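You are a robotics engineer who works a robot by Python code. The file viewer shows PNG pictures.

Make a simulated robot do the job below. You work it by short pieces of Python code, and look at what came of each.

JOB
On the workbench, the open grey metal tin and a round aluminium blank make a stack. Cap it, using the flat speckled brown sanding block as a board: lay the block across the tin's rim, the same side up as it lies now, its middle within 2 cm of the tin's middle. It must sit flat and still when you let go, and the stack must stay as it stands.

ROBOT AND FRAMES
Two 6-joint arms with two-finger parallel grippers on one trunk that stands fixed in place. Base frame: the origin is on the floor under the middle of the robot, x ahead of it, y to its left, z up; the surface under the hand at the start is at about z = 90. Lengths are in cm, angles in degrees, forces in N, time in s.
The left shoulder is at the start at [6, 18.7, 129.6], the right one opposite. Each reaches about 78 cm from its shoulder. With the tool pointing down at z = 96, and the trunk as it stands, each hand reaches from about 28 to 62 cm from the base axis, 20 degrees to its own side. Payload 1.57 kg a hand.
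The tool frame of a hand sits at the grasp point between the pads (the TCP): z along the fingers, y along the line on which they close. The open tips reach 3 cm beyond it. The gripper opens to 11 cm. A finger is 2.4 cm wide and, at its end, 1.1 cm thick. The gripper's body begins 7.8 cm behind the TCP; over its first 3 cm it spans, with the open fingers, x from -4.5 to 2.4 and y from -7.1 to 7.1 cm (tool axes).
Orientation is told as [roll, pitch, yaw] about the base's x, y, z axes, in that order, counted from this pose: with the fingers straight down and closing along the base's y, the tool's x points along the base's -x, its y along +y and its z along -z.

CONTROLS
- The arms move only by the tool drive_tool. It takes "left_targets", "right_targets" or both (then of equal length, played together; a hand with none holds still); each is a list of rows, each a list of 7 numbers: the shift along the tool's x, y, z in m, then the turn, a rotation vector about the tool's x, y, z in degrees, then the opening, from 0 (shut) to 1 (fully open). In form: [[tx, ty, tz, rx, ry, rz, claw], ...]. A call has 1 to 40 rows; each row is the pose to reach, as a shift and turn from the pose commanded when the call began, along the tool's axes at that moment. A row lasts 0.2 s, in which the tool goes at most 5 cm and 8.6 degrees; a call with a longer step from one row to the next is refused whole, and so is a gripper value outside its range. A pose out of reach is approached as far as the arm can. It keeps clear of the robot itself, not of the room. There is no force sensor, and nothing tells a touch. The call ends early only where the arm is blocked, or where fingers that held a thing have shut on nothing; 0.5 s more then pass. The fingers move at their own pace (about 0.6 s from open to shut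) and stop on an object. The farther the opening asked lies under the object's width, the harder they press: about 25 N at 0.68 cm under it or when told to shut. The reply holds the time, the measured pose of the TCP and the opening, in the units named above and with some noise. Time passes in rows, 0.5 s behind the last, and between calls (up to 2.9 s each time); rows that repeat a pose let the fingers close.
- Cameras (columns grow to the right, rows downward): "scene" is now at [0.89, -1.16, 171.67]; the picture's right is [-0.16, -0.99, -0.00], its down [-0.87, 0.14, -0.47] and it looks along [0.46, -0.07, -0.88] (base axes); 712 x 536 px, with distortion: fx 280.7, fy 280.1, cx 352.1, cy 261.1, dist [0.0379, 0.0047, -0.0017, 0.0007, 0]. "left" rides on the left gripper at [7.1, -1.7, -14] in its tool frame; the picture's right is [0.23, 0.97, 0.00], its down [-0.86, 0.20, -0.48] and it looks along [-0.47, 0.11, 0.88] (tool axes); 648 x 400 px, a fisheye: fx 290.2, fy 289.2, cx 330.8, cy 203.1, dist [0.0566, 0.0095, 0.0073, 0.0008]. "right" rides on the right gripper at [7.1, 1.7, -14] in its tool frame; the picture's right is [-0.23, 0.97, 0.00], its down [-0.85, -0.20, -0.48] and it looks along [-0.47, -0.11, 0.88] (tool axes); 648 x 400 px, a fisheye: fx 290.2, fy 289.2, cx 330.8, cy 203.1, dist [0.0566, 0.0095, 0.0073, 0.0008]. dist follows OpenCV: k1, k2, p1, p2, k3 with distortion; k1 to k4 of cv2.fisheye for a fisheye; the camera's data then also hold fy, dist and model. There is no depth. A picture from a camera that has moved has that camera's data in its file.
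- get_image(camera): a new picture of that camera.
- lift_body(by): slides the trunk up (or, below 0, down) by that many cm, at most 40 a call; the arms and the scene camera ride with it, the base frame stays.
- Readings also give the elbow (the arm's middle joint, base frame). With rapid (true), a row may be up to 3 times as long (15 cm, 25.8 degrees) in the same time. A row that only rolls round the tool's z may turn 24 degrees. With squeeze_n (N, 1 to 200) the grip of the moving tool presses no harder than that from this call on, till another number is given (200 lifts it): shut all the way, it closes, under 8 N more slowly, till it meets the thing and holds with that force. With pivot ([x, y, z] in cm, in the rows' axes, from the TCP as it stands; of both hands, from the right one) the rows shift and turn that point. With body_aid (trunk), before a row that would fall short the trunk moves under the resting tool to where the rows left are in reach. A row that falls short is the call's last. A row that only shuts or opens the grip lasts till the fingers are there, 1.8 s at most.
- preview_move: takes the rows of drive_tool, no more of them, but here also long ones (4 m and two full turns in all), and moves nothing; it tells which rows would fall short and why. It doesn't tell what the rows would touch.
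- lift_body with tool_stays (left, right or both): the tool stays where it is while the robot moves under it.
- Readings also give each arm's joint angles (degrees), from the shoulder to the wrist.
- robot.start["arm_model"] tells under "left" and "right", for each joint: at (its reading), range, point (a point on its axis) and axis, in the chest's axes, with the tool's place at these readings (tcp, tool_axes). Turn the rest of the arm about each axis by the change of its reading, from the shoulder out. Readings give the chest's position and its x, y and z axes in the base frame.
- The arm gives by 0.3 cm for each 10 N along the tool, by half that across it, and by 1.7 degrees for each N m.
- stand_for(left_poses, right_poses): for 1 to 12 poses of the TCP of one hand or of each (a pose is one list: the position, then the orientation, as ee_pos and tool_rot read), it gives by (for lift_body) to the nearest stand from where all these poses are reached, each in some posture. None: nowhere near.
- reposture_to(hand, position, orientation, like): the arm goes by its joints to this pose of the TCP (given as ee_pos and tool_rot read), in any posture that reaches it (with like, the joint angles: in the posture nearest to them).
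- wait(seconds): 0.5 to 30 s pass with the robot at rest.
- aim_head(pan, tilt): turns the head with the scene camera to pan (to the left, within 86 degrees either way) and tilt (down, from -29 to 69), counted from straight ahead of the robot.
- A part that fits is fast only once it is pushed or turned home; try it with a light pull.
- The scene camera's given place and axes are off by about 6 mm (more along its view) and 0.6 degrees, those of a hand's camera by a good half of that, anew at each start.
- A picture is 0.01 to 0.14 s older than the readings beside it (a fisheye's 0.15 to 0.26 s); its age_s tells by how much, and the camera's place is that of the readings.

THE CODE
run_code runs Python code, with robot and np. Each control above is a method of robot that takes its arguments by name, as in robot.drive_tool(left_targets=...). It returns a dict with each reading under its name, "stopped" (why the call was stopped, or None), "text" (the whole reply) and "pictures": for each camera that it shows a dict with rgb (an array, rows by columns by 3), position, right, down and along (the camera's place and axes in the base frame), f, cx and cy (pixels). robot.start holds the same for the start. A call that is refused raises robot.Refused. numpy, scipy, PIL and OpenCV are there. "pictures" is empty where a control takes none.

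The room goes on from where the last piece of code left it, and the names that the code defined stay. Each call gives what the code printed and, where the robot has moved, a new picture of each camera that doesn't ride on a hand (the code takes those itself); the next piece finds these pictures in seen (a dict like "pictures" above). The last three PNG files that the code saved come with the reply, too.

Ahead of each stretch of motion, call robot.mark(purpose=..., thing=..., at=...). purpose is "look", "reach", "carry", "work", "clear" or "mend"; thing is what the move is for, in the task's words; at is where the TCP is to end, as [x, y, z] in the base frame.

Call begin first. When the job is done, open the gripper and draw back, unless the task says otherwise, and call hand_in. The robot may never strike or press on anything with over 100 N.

Request:
begin()

```text
The code runs in /workdir/runs/start0.
time_s: 0.0
left_ee_pos: [46.3, 12.22, 127.18]
left_tool_rot: [0.0, 0.0, 0.0]
left_finger_gap: 11.0
left_joint angles: [-9.1, 25.5, 0.0, 77.6, 0.0, 76.9, 9.1]
left_elbow: [21.02, 16.31, 153.8]
right_ee_pos: [46.59, -31.65, 124.78]
right_tool_rot: [0.0, 0.1, 0.0]
right_finger_gap: 11.0
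right_joint angles: [17.7, 30.2, 0.0, 75.1, 0.0, 74.7, -17.7]
right_elbow: [22.51, -24.06, 152.66]
trunk travel left (down, up): [-82.4, 16.6]
chest position: [0.24, -0.17, 129.53]
chest axes: [[1.0, 0.0, -0.0015], [0.0, 1.0, 0.0005], [0.0015, -0.0005, 1.0]]
head pan, tilt: [-9.1, 62.0]
at 0 s; pictures: scene
```

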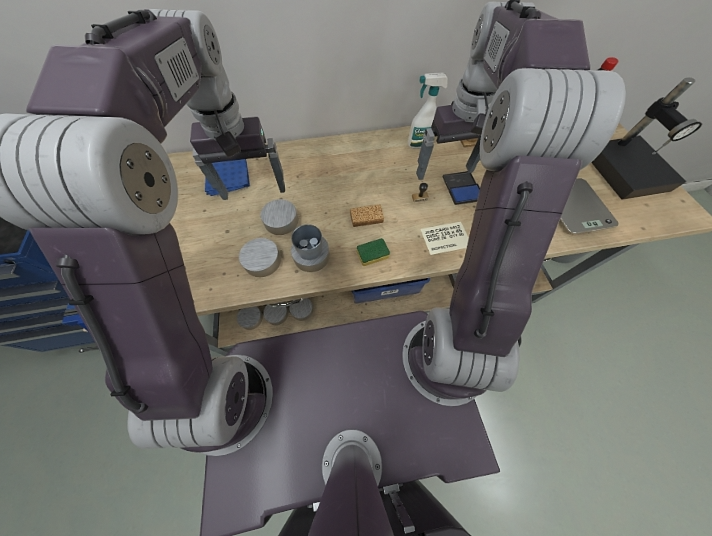

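```python
from PIL import Image
import cv2, pickle
print(robot.start.keys())
print(robot.start['arm_model'])
P={}
for c in ['scene','left','right']:
    r=robot.get_image(camera=c)
    P[c]=r['pictures'][c]
    print({k:v for k,v in P[c].items() if k!='rgb'})
P0=P.copy()
im=Image.fromarray(P['scene']['rgb'])
im.crop((220,170,420,300)).resize((1200,780),Image.BICUBIC).save('s.png')
Image.fromarray(P['left']['rgb']).resize((1296,800),Image.BICUBIC).save('l.png')
Image.fromarray(P['right']['rgb']).resize((1296,800),Image.BICUBIC).save('r.png')
```

```text
dict_keys(['stopped', 'text', 'time_s', 'left_ee_pos', 'left_tool_rot', 'left_finger_gap', 'left_joint angles', 'left_elbow', 'right_ee_pos', 'right_tool_rot', 'right_finger_gap', 'right_joint angles', 'right_elbow', 'trunk travel left (down, up)', 'chest position', 'chest axes', 'head pan, tilt', 'pictures', 'arm_model'])
{'left': {'at': [-9.13, 25.47, 0.0, 77.59, 0.02, 76.87, 9.12], 'range': [[-129.0, 129.0], [-18.0, 155.0], [0.0, 0.0], [2.0, 147.0], [-164.0, 164.0], [-55.0, 115.0], [-172.0, 172.0]], 'point': [[5.82, 18.8, -9.97], [5.8, 18.81, 0.03], [9.43, 18.23, 7.78], [20.87, 16.39, 24.41], [29.35, 15.03, 25.86], [45.79, 12.39, 22.03], [45.81, 12.38, 15.03]], 'axis': [[-0.0015, 0.0005, 1.0], [0.1587, 0.9873, -0.0003], [0.0, 0.0, 0.0], [0.1587, 0.9873, -0.0003], [-0.9622, 0.1547, 0.2243], [0.1586, 0.9873, -0.0006], [-0.0028, 0.001, 1.0]], 'slides': [False, False, False, False, False, False, False], 'tcp': [45.86, 12.36, -2.27], 'tool_axes': [[-1.0, 0.0001, -0.0028], [0.0001, 1.0, -0.001], [0.0028, -0.001, -1.0]]}, 'right': {'at': [17.74, 30.2, 0.0, 75.11, 0.01, 74.67, -17.74], 'range': [[-129.0, 129.0], [-18.0, 155.0], [0.0, 0.0], [2.0, 147.0], [-164.0, 164.0], [-55.0, 115.0], [-172.0, 172.0]], 'point': [[5.82, -18.67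, -9.95], [5.8, -18.67, 0.05], [9.9, -19.98, 7.47], [22.2, -23.91, 23.09], [30.43, -26.54, 24.21], [46.13, -31.57, 19.72], [46.15, -31.57, 12.72]], 'axis': [[0.0015, -0.0005, -1.0], [0.3047, 0.9525, -0.0001], [0.0, 0.0, 0.0], [0.3047, 0.9525, -0.0001], [0.9191, -0.294, -0.2624], [0.3047, 0.9524, 0.0], [0.0019, -0.0006, -1.0]], 'slides': [False, False, False, False, False, False, False], 'tcp': [46.18, -31.58, -4.58], 'tool_axes': [[-1.0, 0.0, -0.0019], [0.0, 1.0, -0.0006], [0.0019, -0.0006, -1.0]]}}
{'position': array([  0.89,  -1.16, 171.67]), 'right': array([-1.588e-01, -9.873e-01, -3.000e-04]), 'down': array([-0.8728,  0.1405, -0.4675]), 'along': array([ 0.4616, -0.074 , -0.884 ]), 'f': 280.7, 'cx': 352.1, 'cy': 261.1, 'fy': 280.1, 'dist': array([ 0.0379,  0.0047, -0.0017,  0.0007,  0.    ]), 'model': 'radial', 'age_s': 0.032}
{'position': array([ 39.1 ,  10.66, 140.99]), 'right': array([-2.267e-01,  9.740e-01,  4.000e-04]), 'down': array([0.8556, 0.1989, 0.478 ]), 'along': array([ 0.4655,  0.1087, -0.8784]), 'f': 290.2, 'cx': 330.8, 'cy': 203.1, 'fy': 289.2, 'dist': array([0.0566, 0.0095, 0.0073, 0.0008]), 'model': 'fisheye', 'age_s': 0.233}
{'position': array([ 39.26, -30.06, 138.76]), 'right': array([2.262e-01, 9.740e-01, 3.000e-04]), 'down': array([ 0.8557, -0.199 ,  0.4775]), 'along': array([ 0.4652, -0.1077, -0.8786]), 'f': 290.2, 'cx': 330.8, 'cy': 203.1, 'fy': 289.2, 'dist': array([0.0566, 0.0095, 0.0073, 0.0008]), 'model': 'fisheye', 'age_s': 0.215}
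at 0 s; pictures: s.png, l.png, r.png
```

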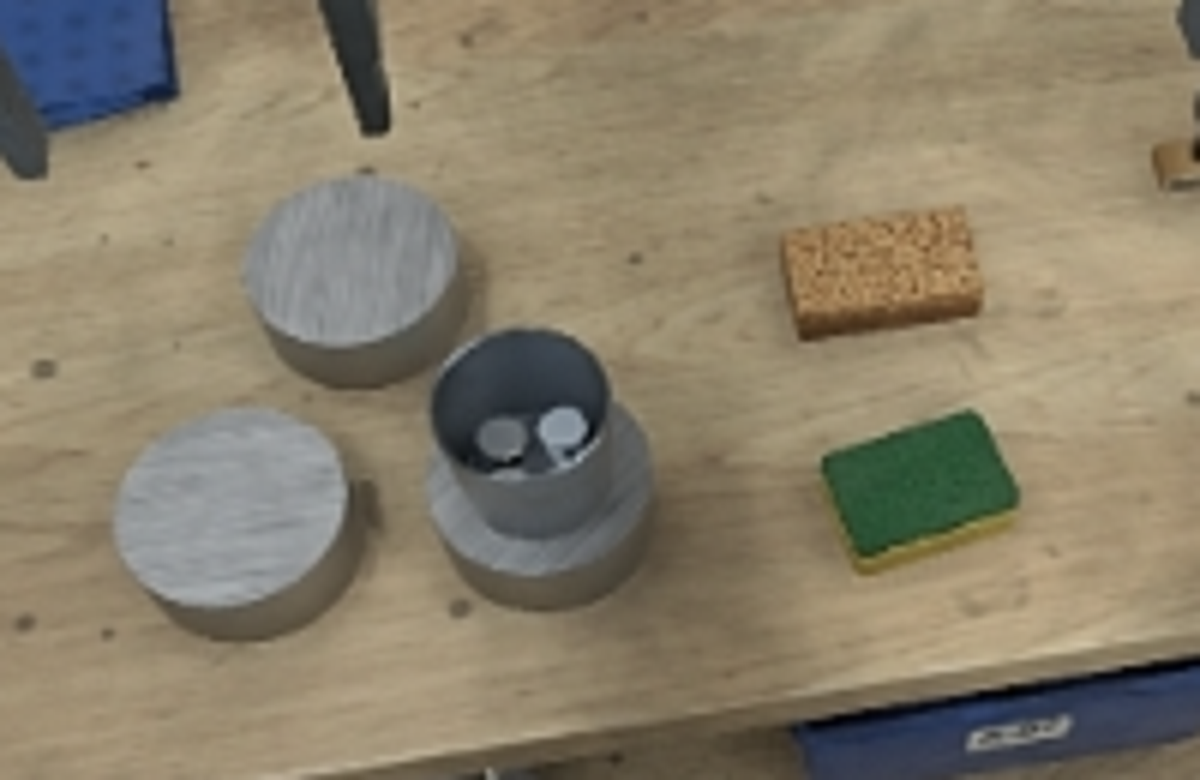

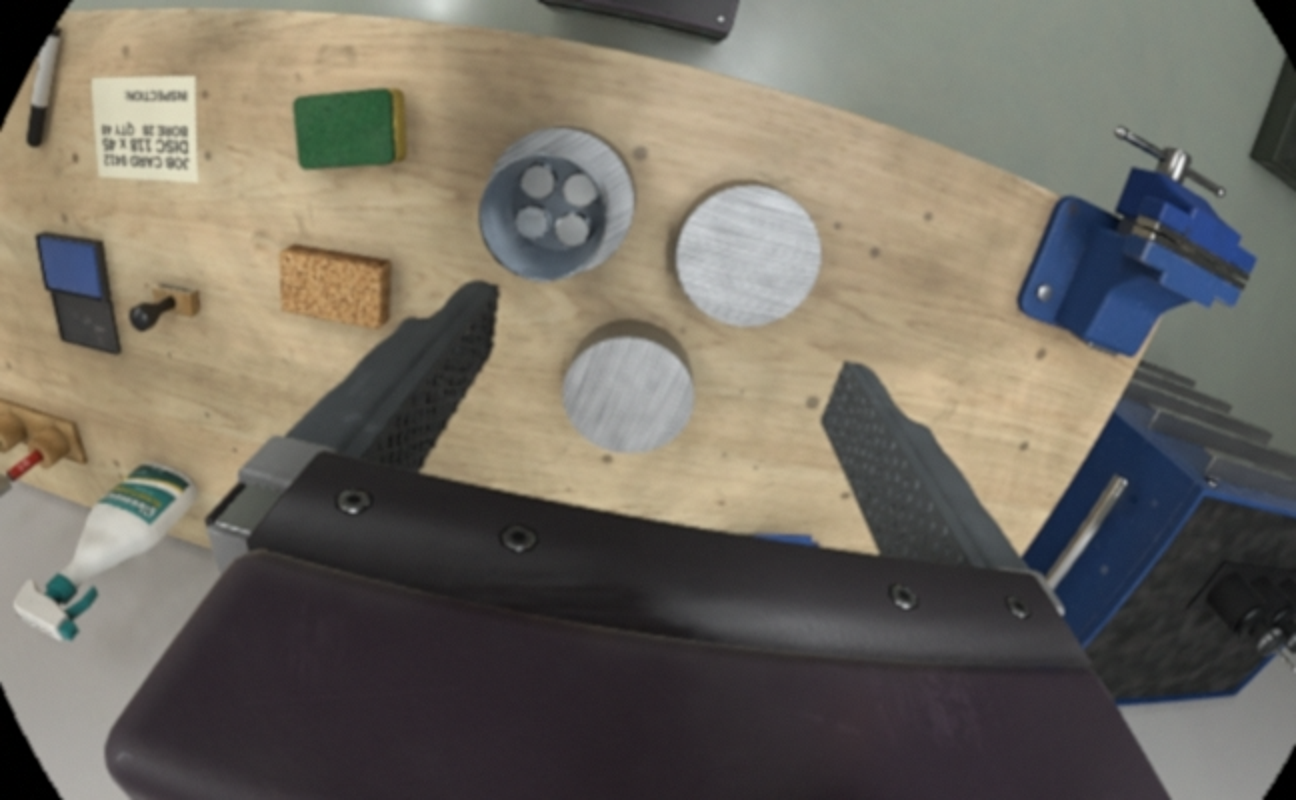

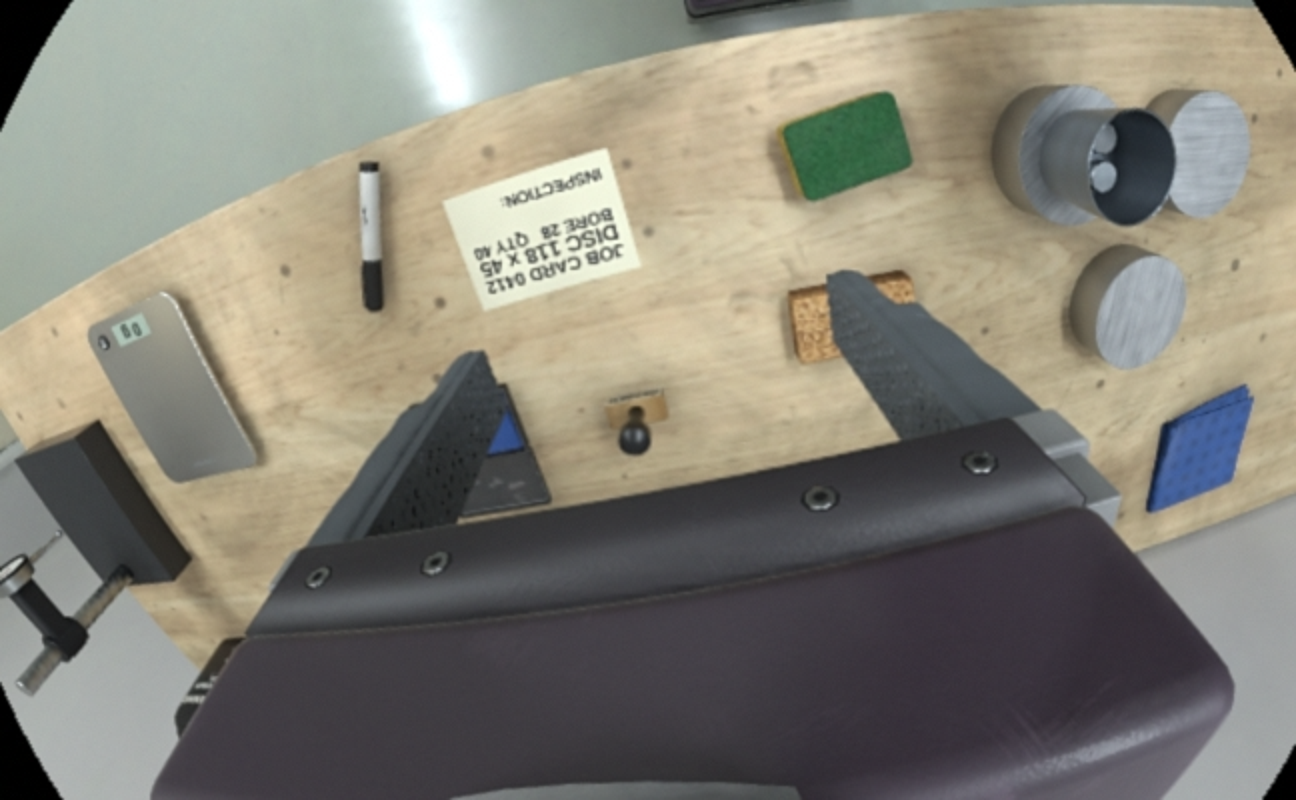

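```python
def K(c): return np.array([[c['f'],0,c['cx']],[0,c['fy'],c['cy']],[0,0,1.]])
def Rm(c): return np.array([c['right'],c['down'],c['along']])
def ray(c,uv):
    uv=np.array(uv,float).reshape(-1,1,2)
    if c['model']=='fisheye': n=cv2.fisheye.undistortPoints(uv,K(c),np.array(c['dist']))
    else: n=cv2.undistortPoints(uv,K(c),np.array(c['dist']))
    n=n.reshape(-1,2); d=np.c_[n,np.ones(len(n))]@Rm(c)
    return d/np.linalg.norm(d,axis=1)[:,None]
def onz(c,uv,z):
    d=ray(c,uv); p=np.array(c['position']); return p+d*((z-p[2])/d[:,2])[:,None]
def proj(c,X):
    X=(np.array(X,float).reshape(-1,3)-c['position'])@Rm(c).T
    if c['model']=='fisheye': u,_=cv2.fisheye.projectPoints(X.reshape(-1,1,3),np.zeros(3),np.zeros(3),K(c),np.array(c['dist']))
    else: u,_=cv2.projectPoints(X,np.zeros(3),np.zeros(3),K(c),np.array(c['dist']))
    return u.reshape(-1,2)
def tri(obs):
    A=np.zeros((3,3));b=np.zeros(3)
    for c,uv in obs:
        d=ray(c,uv)[0];M=np.eye(3)-np.outer(d,d);A+=M;b+=M@c['position']
    X=np.linalg.solve(A,b)
    return X,[np.round(proj(c,X)[0]-uv,1) for c,uv in obs]
def crop(c,box,s,name,polys=()):
    x0,y0,x1,y1=box
    im=np.array(Image.fromarray(c['rgb']).crop(box).resize(((x1-x0)*s,(y1-y0)*s),Image.BICUBIC))
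    for X,col in polys:
        u=(proj(c,X)-[x0,y0]+0.5)*s-0.5
        cv2.polylines(im,[np.round(u).astype(np.int32)],True,col,1,cv2.LINE_AA)
    if name: Image.fromarray(im).save(name)
    return im
crop(P['scene'],(280,195,400,280),10,'s.png')
crop(P['left'],(130,55,330,175),7,'l.png')
crop(P['right'],(385,30,605,190),6,'r.png')
```

```text
at 0 s; pictures: s.png, l.png, r.png
```

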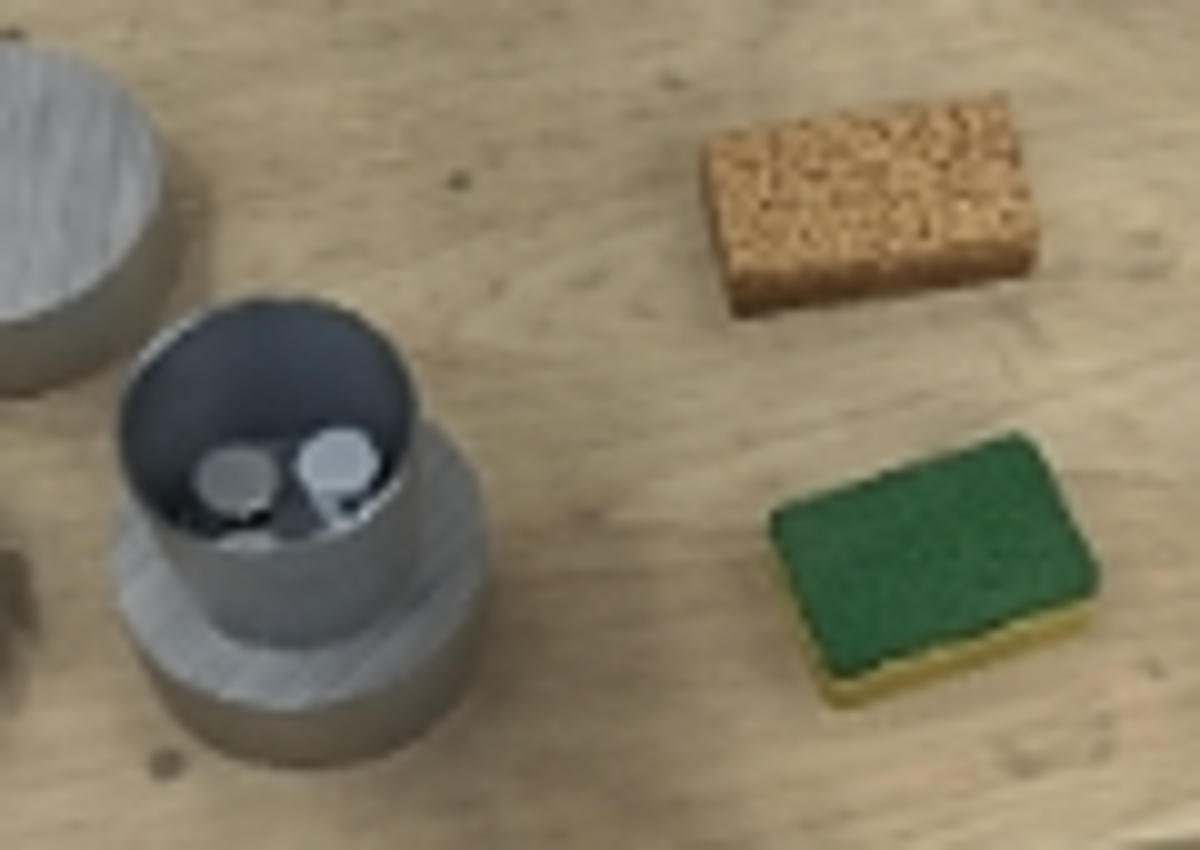

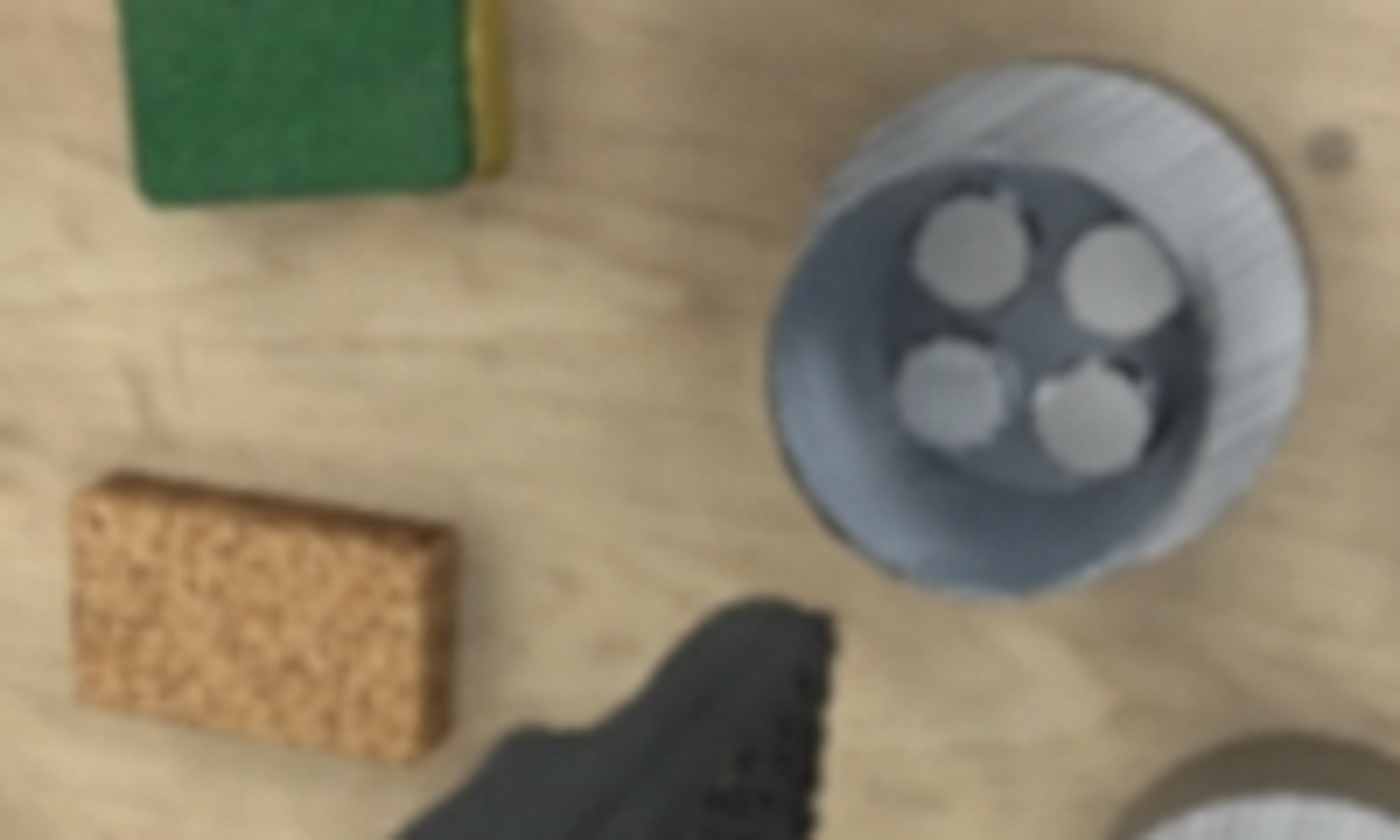

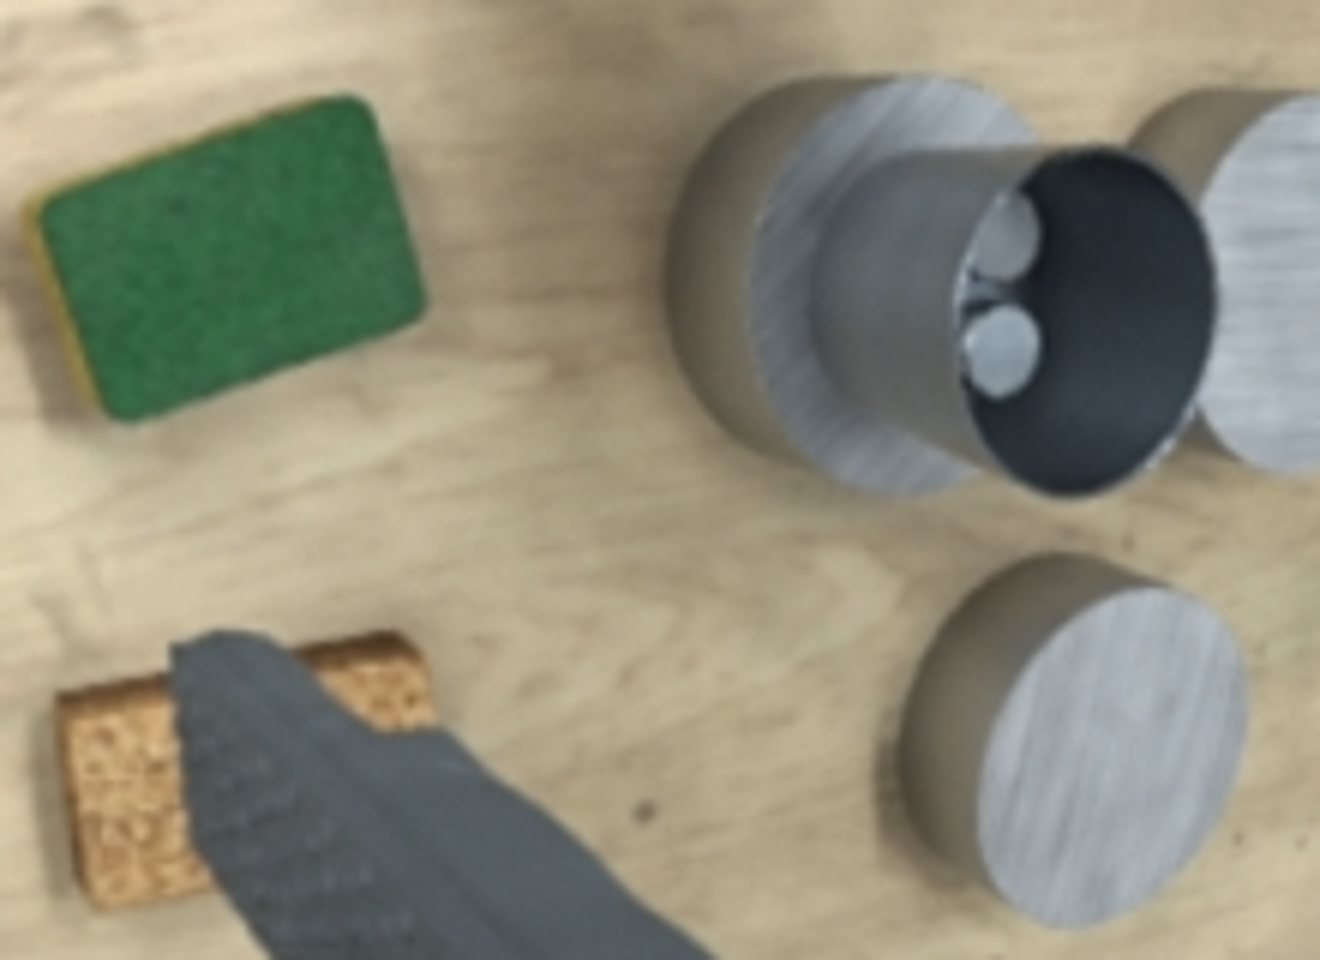

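```python
from scipy.optimize import least_squares
def cp(box,s): return lambda u,v: np.array([box[0]+(u+.5)/s-.5, box[1]+(v+.5)/s-.5])
S=cp((280,195),10);L=cp((130,55),7);Rr=cp((385,30),6)
s_,l_,r_=P0['scene'],P0['left'],P0['right']
np.set_printoptions(precision=2,suppress=True)
for n,o in dict(FL=[(s_,S(704,137)),(l_,L(418,768))],FR=[(s_,S(1008,90)),(l_,L(75,697)),(r_,Rr(95,912))],
 NR=[(s_,S(1040,230)),(l_,L(72,497)),(r_,Rr(72,715))],NL=[(s_,S(732,280)),(l_,L(425,555)),(r_,Rr(425,655))],
 NRb=[(s_,S(1034,272)),(l_,L(115,470)),(r_,Rr(55,692))],NLb=[(s_,S(735,320)),(l_,L(458,525)),(r_,Rr(398,630))],
 k1=[(s_,S(458,180)),(r_,Rr(645,812))],k2=[(s_,S(166,763)),(l_,L(1331,153))]).items():
    print(n,*tri(o))
rim=[(s_,[S(*p) for p in [(118,435),(145,360),(200,315),(275,295),(350,312),(400,360),(418,420),(395,485),(340,530),(250,550),(180,532),(135,490)]]),
(l_,[L(*p) for p in [(768,370),(800,260),(880,185),(985,158),(1100,190),(1180,260),(1215,360),(1190,475),(1110,565),(990,603),(880,570),(795,480)]]),
(r_,[Rr(*p) for p in [(1100,145),(1170,180),(1210,245),(1218,310),(1195,405),(1140,475),(1075,497),(1010,465),(968,390),(957,310),(980,230),(1030,170)]])]
def circ_res(p,obs):
    out=[]
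    for c,uv in obs:
        X=onz(c,uv,p[2]); out+=list(np.hypot(X[:,0]-p[0],X[:,1]-p[1])-p[3])
    return out
f=least_squares(circ_res,[42,5,103,4],args=(rim,)); print(f.x,f.fun)
for i in range(3):
    g=least_squares(circ_res,[42,5,103,4],args=([rim[j] for j in range(3) if j!=i],));print(i,g.x)
```

```text
FL [ 61.35 -10.16  95.05] [array([ 0.1, -0.3]), array([ 0.4, -0.3])]
FR [ 62.71 -22.1   92.64] [array([2.4, 1.4]), array([0.8, 1.2]), array([3.8, 1.7])]
NR [ 56.63 -21.95  92.63] [array([2.4, 1.3]), array([0.9, 0.2]), array([4.2, 2.5])]
NL [ 56.86 -11.24  92.  ] [array([2.5, 0.9]), array([1.8, 0.7]), array([3.2, 1.4])]
NRb [ 56.53 -21.98  90.39] [array([2.5, 1.1]), array([1. , 0.6]), array([4. , 1.8])]
NLb [ 56.63 -11.27  89.92] [array([2.3, 0.9]), array([1.6, 0.9]), array([3. , 1.2])]
k1 [65.7  -1.85 87.76] [array([0.9, 1.5]), array([1.8, 2.5])]
k2 [42.57  9.96 90.85] [array([ 1. , -0.5]), array([ 2.1, -0.3])]
[ 47.85   4.45 100.84   4.49] [ 0.63  0.69  0.62  0.43 -0.01 -0.51 -0.69 -0.71 -0.58 -0.2   0.17  0.43
  0.35  0.33  0.23  0.11 -0.06 -0.1  -0.21 -0.37 -0.29  0.01  0.16  0.28
  0.31 -0.06 -0.23 -0.38 -0.49 -0.43 -0.35 -0.3  -0.04  0.34  0.47  0.44]
0 [ 47.65   4.13 100.87   4.46]
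1 [ 48.09   4.86 100.34   4.51]
2 [ 47.33   4.67 102.42   4.36]
at 0 s; pictures: none, as the robot has not moved
```

```python
def ortho(c,z,xr=(30,90),yr=(-60,40),s=10):
    xs=np.arange(xr[1],xr[0],-1/s); ys=np.arange(yr[1],yr[0],-1/s)
    Y,X=np.meshgrid(ys,xs)
    u=proj(c,np.c_[X.ravel(),Y.ravel(),np.full(X.size,z)]).reshape(*X.shape,2).astype(np.float32)
    return cv2.remap(c['rgb'],u[...,0],u[...,1],cv2.INTER_CUBIC)
for n,c in zip('slr',(s_,l_,r_)): Image.fromarray(ortho(c,90)).save(n+'.png')
```

```text
at 0 s; pictures: s.png, l.png, r.png
```

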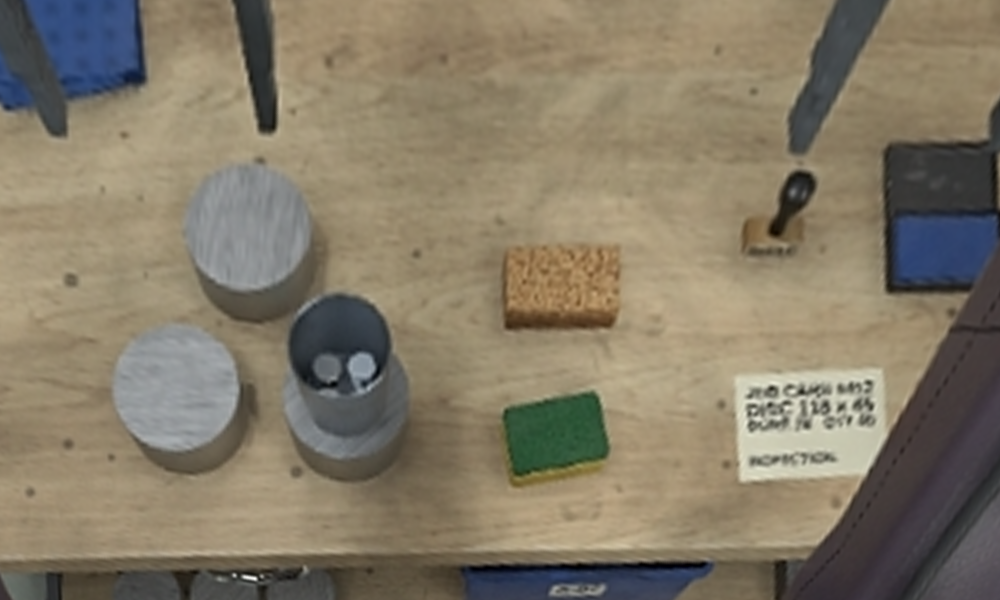

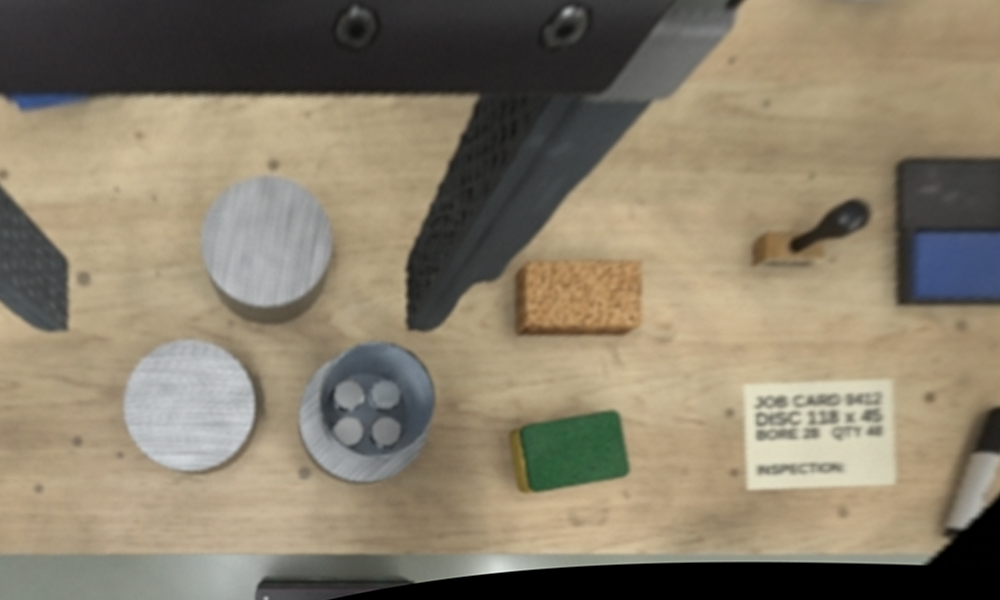

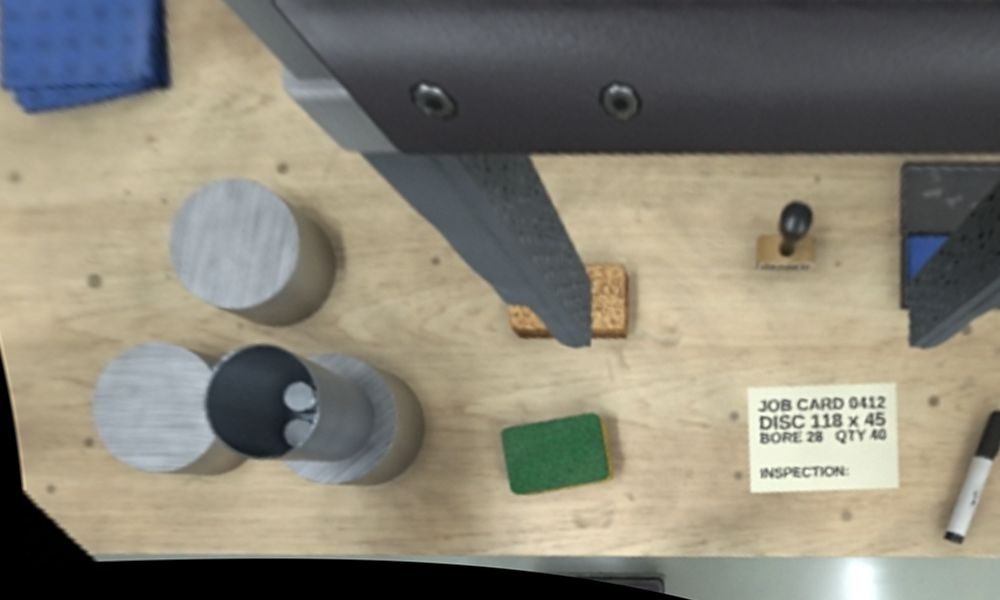

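```python
from scipy.spatial.transform import Rotation as Rot
feat=[[(70,280),(83,278),(95,281)],[(68,443),(77,441),(89,442)],[(30,492),(39,488),(51,489)],[(124,134),(139,134),(153,139)],
[None,(273,164),(283,168)],[(416,254),None,(435,261)],[(734,376),(744,384),(748,388)],[(882,368),(892,379),(896,383)],[(740,482),(747,490),(751,493)],
[None,(896,485),(899,488)],[(836,502),(843,511),(846,515)],[(721,405),(729,412),(734,415)],[(296,471),(305,473),None],[None,(930,397),(934,401)]]
cams=[s_,l_,r_]
obs=[[None if p is None else proj(c,[90-p[1]/10,40-p[0]/10,90])[0] for c,p in zip(cams,f)] for f in feat]
def adj(c,p):
    d=dict(c);R=Rot.from_rotvec(np.radians(p[3:6])).as_matrix()
    d['position']=c['position']+p[:3]
    for k in('right','down','along'): d[k]=R@c[k]
    return d
sig=np.array([[.6,.6,.8,.5,.5,.5],[.3,.3,.4,.35,.35,.35],[.3,.3,.4,.35,.35,.35]])
def res(p):
    cs=[adj(c,p[6*i:6*i+6]) for i,c in enumerate(cams)];z=p[18];pts=p[19:].reshape(-1,2)
    out=list(p[:18]/sig.ravel())+[(z-90)/1.0]
    for o,X in zip(obs,pts):
        for c,u in zip(cs,o):
            if u is not None: out+=list((proj(c,[*X,z])[0]-u)/0.4)
    return np.array(out)
p0=np.r_[np.zeros(18),90,np.array([[90-f[1 if f[1] else 0][1]/10,40-f[1 if f[1] else 0][0]/10] for f in feat]).ravel()]
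ba=least_squares(res,p0);print(ba.x[:18].reshape(3,6),ba.x[18],np.std(ba.fun[19:])*.4)
sa,la,ra=[adj(c,ba.x[6*i:6*i+6]) for i,c in enumerate(cams)]
for n,o in dict(FL=[(sa,S(704,137)),(la,L(418,768))],FR=[(sa,S(1008,90)),(la,L(75,697)),(ra,Rr(95,912))],
 NR=[(sa,S(1040,230)),(la,L(72,497)),(ra,Rr(72,715))],NL=[(sa,S(732,280)),(la,L(425,555)),(ra,Rr(425,655))],
 NRb=[(sa,S(1034,272)),(la,L(115,470)),(ra,Rr(55,692))],NLb=[(sa,S(735,320)),(la,L(458,525)),(ra,Rr(398,630))]).items():
    print(n,*tri(o))
rim2=[(c,r[1]) for c,r in zip((sa,la,ra),rim)]
f=least_squares(circ_res,[42,5,103,4],args=(rim2,)); print(f.x,f.fun)
```

```text
[[-0.21 -0.14 -0.12 -0.04  0.08 -0.89]
 [-0.08 -0.03 -0.07  0.06 -0.05  0.03]
 [ 0.13  0.07  0.14  0.3  -0.17  0.26]] 89.76349088260422 0.11171450218934896
FL [ 62.84 -11.53  92.18] [array([-0.1,  0.1]), array([-0.2,  0.2])]
FR [ 62.55 -22.33  92.68] [array([-0.3,  0.3]), array([-0.6,  0.5]), array([-0.2, -0. ])]
NR [ 56.52 -22.18  92.57] [array([-0.2,  0.2]), array([-0.2, -0.5]), array([0.1, 0.8])]
NL [ 56.65 -11.44  92.24] [array([-0.1, -0.1]), array([0., 0.]), array([-0.1, -0.2])]
NRb [ 56.41 -22.21  90.32] [array([-0.1,  0.1]), array([-0.1, -0.1]), array([-0. ,  0.2])]
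NLb [ 56.42 -11.47  90.17] [array([-0.2, -0.1]), array([-0.1,  0.2]), array([-0.3, -0.4])]
[ 47.55   4.19 101.44   4.42] [-0.1  -0.13 -0.06  0.06  0.06 -0.01  0.1   0.14  0.09  0.05  0.01 -0.07
 -0.02 -0.07 -0.1  -0.09 -0.06  0.08  0.11  0.02  0.04  0.17  0.12  0.04
  0.03 -0.1  -0.03 -0.01  0.02  0.06 -0.02 -0.24 -0.23  0.01  0.07  0.05]
at 0 s; pictures: none, as the robot has not moved
```

```python
for yaw in (89,-91):
    for x in (59.6,59.0):
        try:
            r=robot.stand_for(right_poses=[[x,-16.85,93.5,0,0,yaw],[x,-16.85,99,0,0,yaw],[47.55,4.2,110,0,0,yaw],[47.55,4.2,105,0,0,yaw]])
            print(yaw,x,r['text'])
        except Exception as e: print(e)
try: print(robot.stand_for(left_poses=[[59.6,-16.85,93.5,0,0,-91]])['text'])
except Exception as e: print(e)
R0=np.diag([-1.,1,-1])
def Rt(rpy): return Rot.from_euler('xyz',rpy,degrees=True).as_matrix()@R0
def row(cur,pos,rpy,claw):
    Rc=Rt(cur[1]); t=Rc.T@(np.array(pos,float)-cur[0])/100
    rv=Rot.from_matrix(Rc.T@Rt(rpy)).as_rotvec(degrees=True)
    return [*map(float,t),*map(float,rv),float(claw)]
curR=(np.array(robot.start['right_ee_pos']),[0,0,0]);curL=(np.array(robot.start['left_ee_pos']),[0,0,0])
for yaw in (89,-91):
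    print(robot.preview_move(right_targets=[row(curR,[58,-16.85,103],[0,0,yaw],1),row(curR,[59.6,-16.85,99],[0,0,yaw],1),row(curR,[59.6,-16.85,93.5],[0,0,yaw],1)])['text'])
```

```text
89 59.6 by: None
89 59.0 by: None
-91 59.6 by: None
-91 59.0 by: None
by: None
right hand would fall short: row 3 (row 3: the arm is stretched; short by 1.8 cm and 0.0 degrees; the last pose is in reach with the trunk moved by -5.0 cm; with body_aid the robot looks for a place from which the rows are in reach)
right hand would fall short: row 3 (row 3: the arm is stretched; short by 1.8 cm and 0.0 degrees; the last pose is in reach with the trunk moved by -5.0 cm; with body_aid the robot looks for a place from which the rows are in reach)
at 0 s; pictures: scene
```

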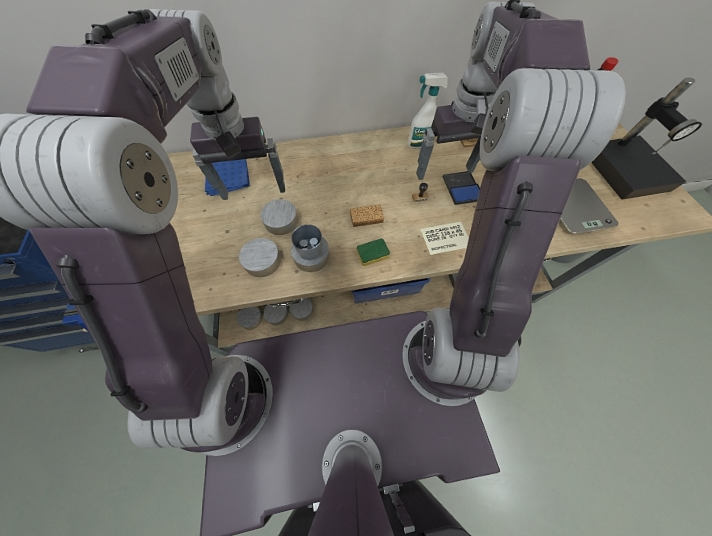

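```python
for yaw in (89,-91):
    for ps in ([[59.6,-16.85,93.5]],[[59.6,-16.85,99]],[[59.6,-16.85,93.5],[59.6,-16.85,99]],[[47.55,4.2,110]],[[47.55,4.2,105]],[[59.2,-16.85,93.5]],[[58.6,-16.85,93.5]]):
        print(yaw,ps,robot.stand_for(right_poses=[[*p,0,0,yaw] for p in ps])['text'])
    print(robot.preview_move(right_targets=[row(curR,[47.55,-16,110],[0,0,yaw],1),row(curR,[47.55,4.2,110],[0,0,yaw],1),row(curR,[47.55,4.2,105],[0,0,yaw],1)])['text'])
    for ly in (22,26,30):
        print(ly,robot.preview_move(right_targets=[row(curR,[47.55,-16,110],[0,0,yaw],1),row(curR,[47.55,4.2,118],[0,0,yaw],1),row(curR,[47.55,4.2,110],[0,0,yaw],1)],left_targets=[row(curL,[46.3,ly,127.2],[0,0,0],1)]*3)['text'])
```

```text
89 [[59.6, -16.85, 93.5]] by: None
89 [[59.6, -16.85, 99]] by: None
89 [[59.6, -16.85, 93.5], [59.6, -16.85, 99]] by: None
89 [[47.55, 4.2, 110]] by: None
89 [[47.55, 4.2, 105]] by: -20.0
89 [[59.2, -16.85, 93.5]] by: None
89 [[58.6, -16.85, 93.5]] by: None
right hand would fall short: row 2, 3 (row 2: the arm would meet the other arm; short by 3.0 cm and 0.0 degrees; the last pose is in reach with the trunk moved by 15.0 cm; with body_aid the robot looks for a place from which the rows are in reach)
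22 every row is in reach
26 every row is in reach
30 every row is in reach
-91 [[59.6, -16.85, 93.5]] by: None
-91 [[59.6, -16.85, 99]] by: None
-91 [[59.6, -16.85, 93.5], [59.6, -16.85, 99]] by: None
-91 [[47.55, 4.2, 110]] by: None
-91 [[47.55, 4.2, 105]] by: -20.0
-91 [[59.2, -16.85, 93.5]] by: None
-91 [[58.6, -16.85, 93.5]] by: None
right hand would fall short: row 2, 3 (row 2: the arm would meet the other arm; short by 3.0 cm and 0.0 degrees; the last pose is in reach with the trunk moved by 15.0 cm; with body_aid the robot looks for a place from which the rows are in reach)
22 every row is in reach
26 every row is in reach
30 every row is in reach
at 0 s; pictures: scene
```

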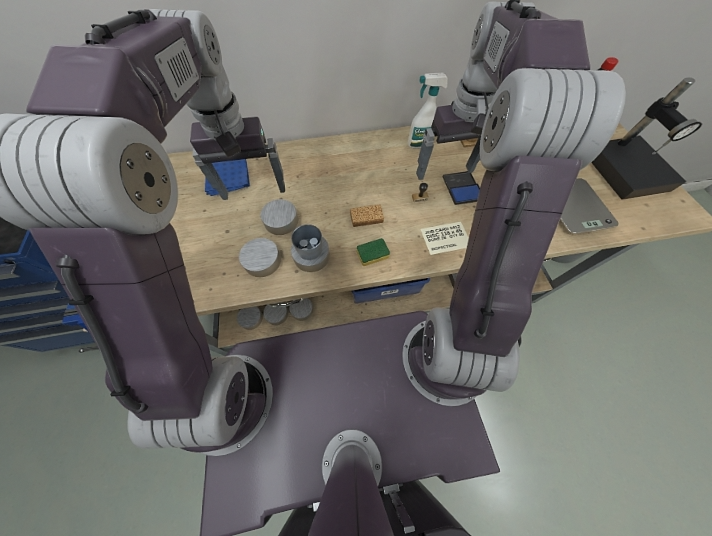

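```python
ch=np.array(robot.start['chest position']);CA=np.array(robot.start['chest axes'])
sh=ch+np.array([5.8,-18.67,0.05])@CA
def wd(p,rpy,dz=0):
    w=np.array(p)-Rt(rpy)[:,2]*24.3; return np.linalg.norm(w-sh-[0,0,dz])
for p in ([60,-16.85,105],[60.5,-16.85,105],[61,-16.85,105],[62,-16.85,105],[64,-16.85,105],[58,-16.85,93.5],[58.5,-16.85,93.5],[59,-16.85,93.5],[61,-16.85,93.5],[63,-16.85,93.5]):
    print(p,round(wd(p,[0,0,89]),2),robot.preview_move(right_targets=[row(curR,[55,-16.85,105],[0,0,89],1),row(curR,p,[0,0,89],1)])['text'])
```

```text
[60, -16.85, 105] 54.0 every row is in reach
[60.5, -16.85, 105] 54.5 every row is in reach
[61, -16.85, 105] 55.0 right hand would fall short: row 2 (row 2: the arm is stretched; short by 0.7 cm and 0.0 degrees; no clear posture reaches the last pose from here; it does with the tool turned by [0.0, -15.0, 0.0] degrees about the base axes; with body_aid the robot looks for a place from which the rows are in reach)
[62, -16.85, 105] 56.0 right hand would fall short: row 2 (row 2: the arm is stretched; short by 1.8 cm and 0.0 degrees; no clear posture reaches the last pose from here; it does with the tool turned by [0.0, -15.0, 0.0] degrees about the base axes; with body_aid the robot looks for a place from which the rows are in reach)
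[64, -16.85, 105] 57.99 right hand would fall short: row 2 (row 2: the arm is stretched; short by 3.7 cm and 0.0 degrees; no clear posture reaches the last pose from here; it does with the tool turned by [-1.0, -30.0, 0.0] degrees about the base axes; with body_aid the robot looks for a place from which the rows are in reach)
[58, -16.85, 93.5] 53.31 every row is in reach
[58.5, -16.85, 93.5] 53.8 every row is in reach
[59, -16.85, 93.5] 54.29 every row is in reach
[61, -16.85, 93.5] 56.24 right hand would fall short: row 2 (row 2: the arm is stretched; short by 2.9 cm and 0.0 degrees; no clear posture reaches the last pose from here; it does with the tool turned by [0.0, -15.0, 0.0] degrees about the base axes; with body_aid the robot looks for a place from which the rows are in reach)
[63, -16.85, 93.5] 58.2 right hand would fall short: row 2 (row 2: the arm is stretched; short by 5.5 cm and 0.0 degrees; no clear posture reaches the last pose from here; it does with the tool turned by [-1.0, -30.0, 0.0] degrees about the base axes; with body_aid the robot looks for a place from which the rows are in reach)
at 0 s; pictures: scene
```

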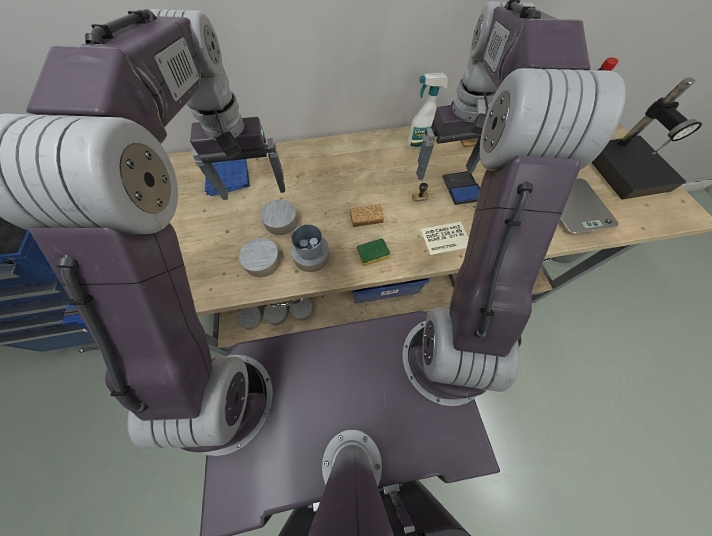

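```python
robot.mark(purpose="reach",thing="sanding block",at=[59.6,-16.85,93.6])
r=robot.lift_body(by=-10);print(r['text'])
def path(cur,pos,rpy,c0,c1,n):
    rows=[]
    for i in range(1,n+1):
        t=i/n;s=t*t*(3-2*t)
        rows.append(row(cur,cur[0]+s*(np.array(pos)-cur[0]),np.array(cur[1])+s*(np.array(rpy)-np.array(cur[1])),c0+s*(c1-c0)))
    return rows
curR=(np.array(r['right_ee_pos']),[0,0,0]);curL=(np.array(r['left_ee_pos']),[0,0,0])
tR=[59.2,-16.85,100.5];tL=[46.3,29,curL[0][2]]
rr=path(curR,tR,[0,0,89],1,.85,17);ll=path(curL,tL,[0,0,0],1,1,17)
pv=robot.preview_move(right_targets=rr,left_targets=ll)['text'];print(pv)
if 'every row' in pv:
    r=robot.drive_tool(right_targets=rr,left_targets=ll);print(r['text'])
    curR=(np.array(tR),[0,0,89]);curL=(np.array(tL),[0,0,0])
    P1={c:robot.get_image(camera=c)['pictures'][c] for c in ('scene','left','right')}
    Image.fromarray(P1['left']['rgb']).resize((1296,800),Image.BICUBIC).save('l.png')
    Image.fromarray(P1['right']['rgb']).resize((1296,800),Image.BICUBIC).save('r.png')
```

```text
time_s: 1.8
left_ee_pos: [46.21, 12.29, 117.25]
left_tool_rot: [0.0, 0.0, 0.0]
left_finger_gap: 11.0
left_joint angles: [-9.1, 25.5, 0.0, 77.4, 0.0, 77.0, 9.1]
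left_elbow: [21.24, 16.19, 143.84]
right_ee_pos: [46.53, -31.62, 114.83]
right_tool_rot: [0.1, 0.1, 0.0]
right_finger_gap: 11.0
right_joint angles: [17.7, 30.2, 0.0, 75.0, 0.0, 74.8, -17.7]
right_elbow: [22.55, -23.79, 142.66]
trunk travel left (down, up): [-72.4, 26.6]
chest position: [0.17, -0.06, 119.57]
chest axes: [[1.0, 0.0, -0.0012], [0.0, 1.0, 0.0004], [0.0012, -0.0004, 1.0]]
head pan, tilt: [-9.1, 62.0]
every row is in reach
time_s: 6.3
left_ee_pos: [46.15, 28.98, 117.21]
left_tool_rot: [0.0, 0.1, 0.0]
left_finger_gap: 11.0
left_joint angles: [14.4, 26.9, 0.0, 74.8, 0.0, 78.2, -14.4]
left_elbow: [21.51, 22.53, 143.66]
right_ee_pos: [59.14, -16.83, 100.62]
right_tool_rot: [0.1, 0.2, 88.7]
right_finger_gap: 9.4
right_joint angles: [-2.0, 68.0, 0.0, 34.5, -0.2, 77.5, -86.6]
right_elbow: [33.67, -17.43, 126.86]
left joints allow a turn about the tool's z of: [150.0, -180.0]
right joints allow a turn about the tool's z of: [260.0, -80.0]
trunk travel left (down, up): [-72.4, 26.6]
chest position: [0.15, 0.04, 119.59]
chest axes: [[1.0, 0.0, -0.0019], [0.0, 1.0, -0.0003], [0.0019, 0.0003, 1.0]]
head pan, tilt: [-9.1, 62.0]
at 6 s; pictures: scene, l.png, r.png
```

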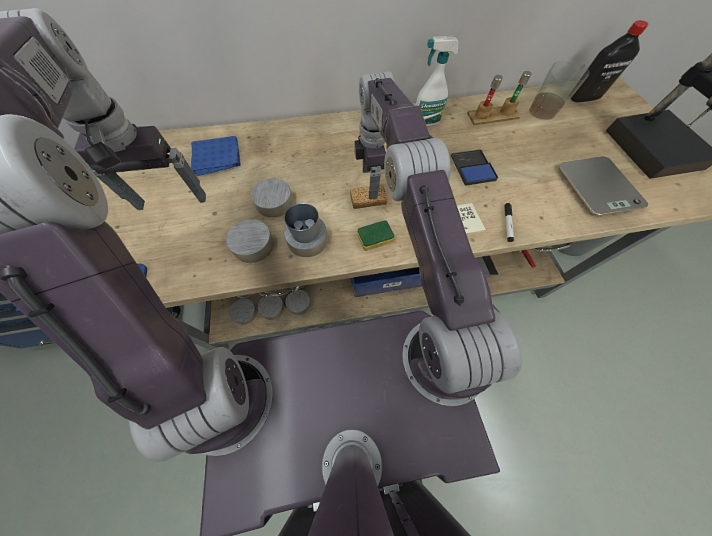

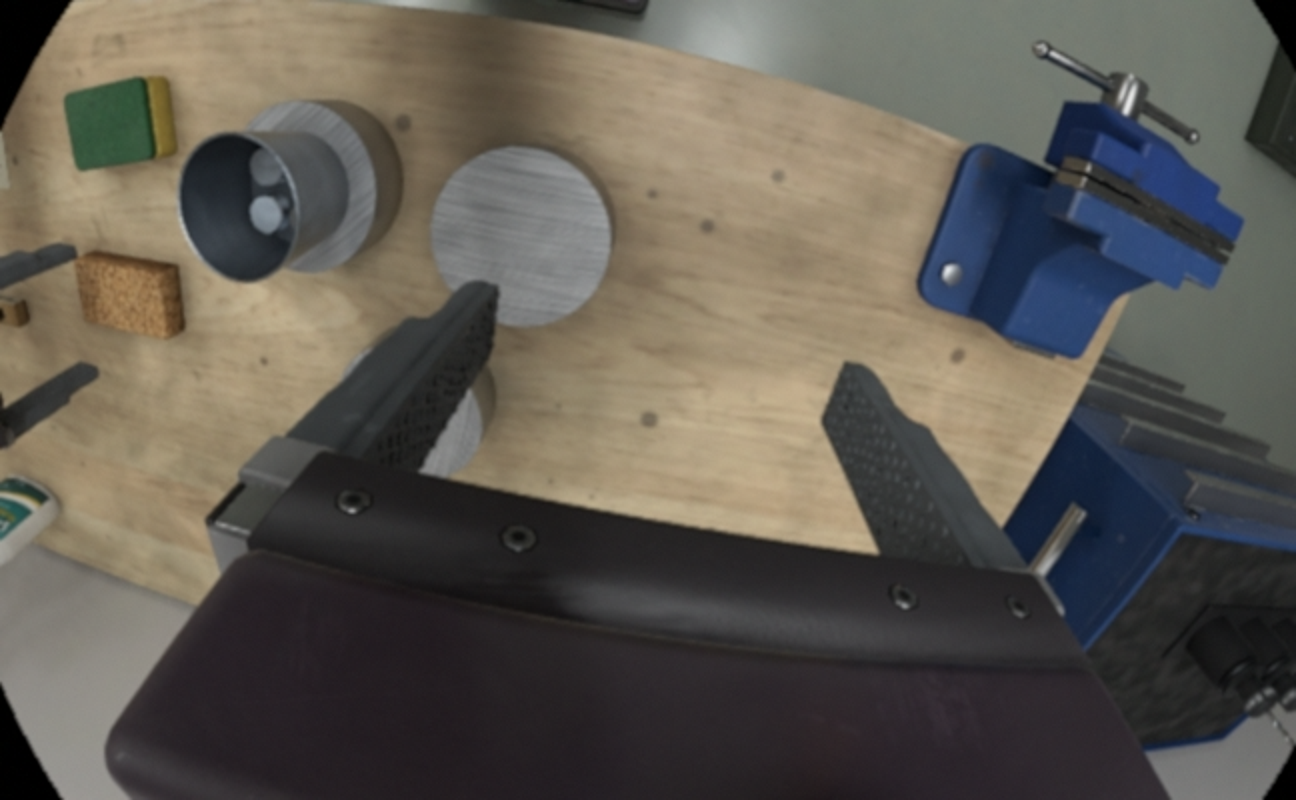

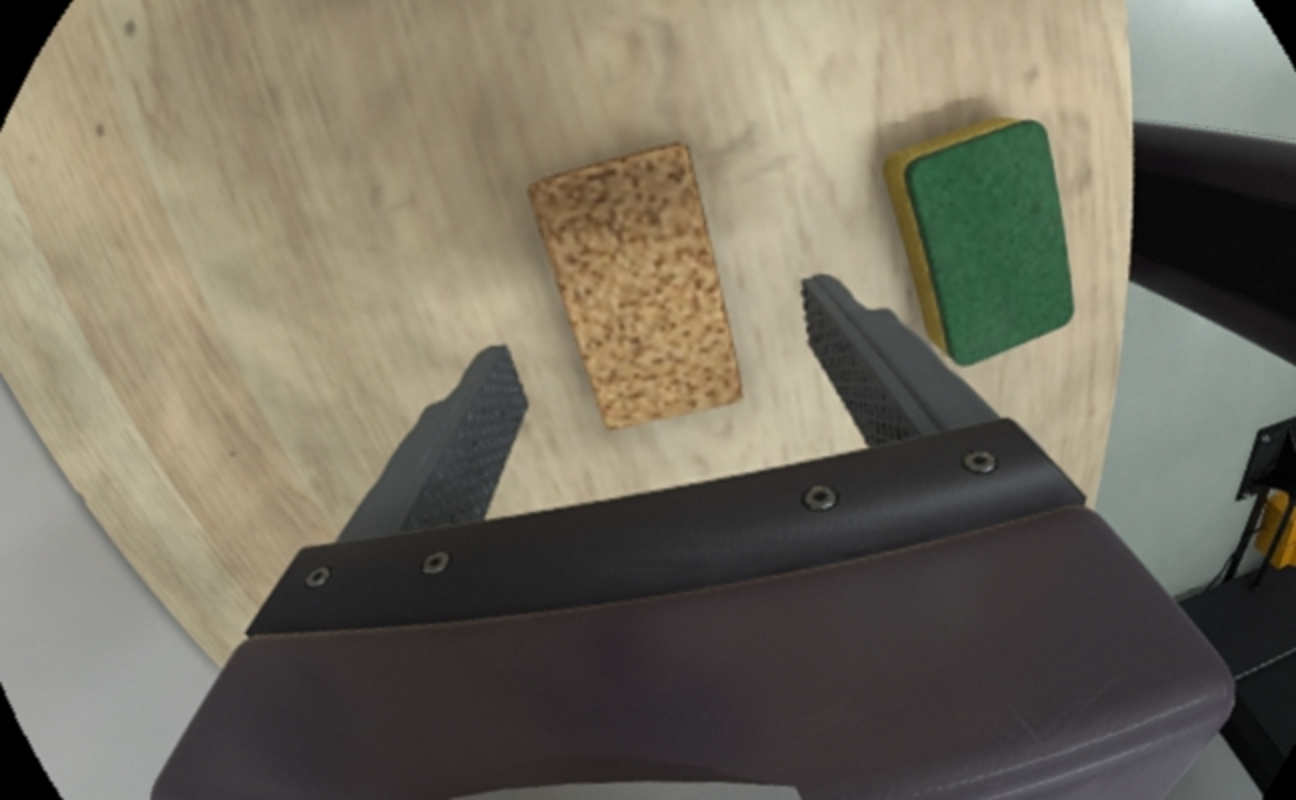

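```python
corr={}
for i,(n,c) in enumerate(zip(('scene','left','right'),cams)):
    p=ba.x[6*i:6*i+6];corr[n]=np.r_[Rm(c)@p[:3],Rm(c)@p[3:]]
def fix(c,q): return adj(c,np.r_[Rm(c).T@q[:3],Rm(c).T@q[3:]])
A1={n:fix(P1[n],corr[n]) for n in P1}
H=cp((0,0),2)
for z in (92.2,92.5,92.8):
    X=onz(A1['right'],[H(528,187),H(687,142),H(744,402),H(607,431)],z);print(z,X[:,:2].tolist(),X.mean(0))
def box(cx,cy,yaw,l,w,z):
    a=np.radians(yaw);R=np.array([[np.cos(a),-np.sin(a)],[np.sin(a),np.cos(a)]])
    q=np.array([[-w,-l],[w,-l],[w,l],[-w,l],[-w,-l]])/2
    q=np.concatenate([np.linspace(q[i],q[i+1],8) for i in range(4)])
    return np.c_[q@R.T+[cx,cy],np.full(len(q),z)]
def circ(x,y,z,r):
    t=np.linspace(0,2*np.pi,60);return np.c_[x+r*np.cos(t),y+r*np.sin(t),np.full(60,z)]
pol=[(box(59.6,-16.85,-1,11,6.2,92.5),(255,0,0)),(box(59.6,-16.85,-1,11,6.2,90),(0,0,255)),(circ(47.55,4.19,101.44,4.42),(0,255,0))]
crop(A1['scene'],(275,160,405,265),9,'s.png',pol)
crop(A1['left'],(0,40,210,210),6,'l.png',pol)
crop(A1['right'],(220,55,450,230),5,'r.png',pol)
```

```text
92.2 [[62.81983800782637, -22.611154433060843], [56.568530539434285, -22.664093875680123], [56.65432419658808, -11.382903502226954], [62.93346118557877, -11.452242170137401]] [ 59.74 -17.03  92.2 ]
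92.5 [[62.74615803054765, -22.62823065782145], [56.578328749635304, -22.68046316213408], [56.66297674261682, -11.54991860633608], [62.858263916600286, -11.618331345335065]] [ 59.71 -17.12  92.5 ]
92.8 [[62.67247805326893, -22.64530688258206], [56.58812695983633, -22.696832448588044], [56.671629288645555, -11.71693371044521], [62.7830666476218, -11.78442052053273]] [ 59.68 -17.21  92.8 ]
at 6 s; pictures: s.png, l.png, r.png
```

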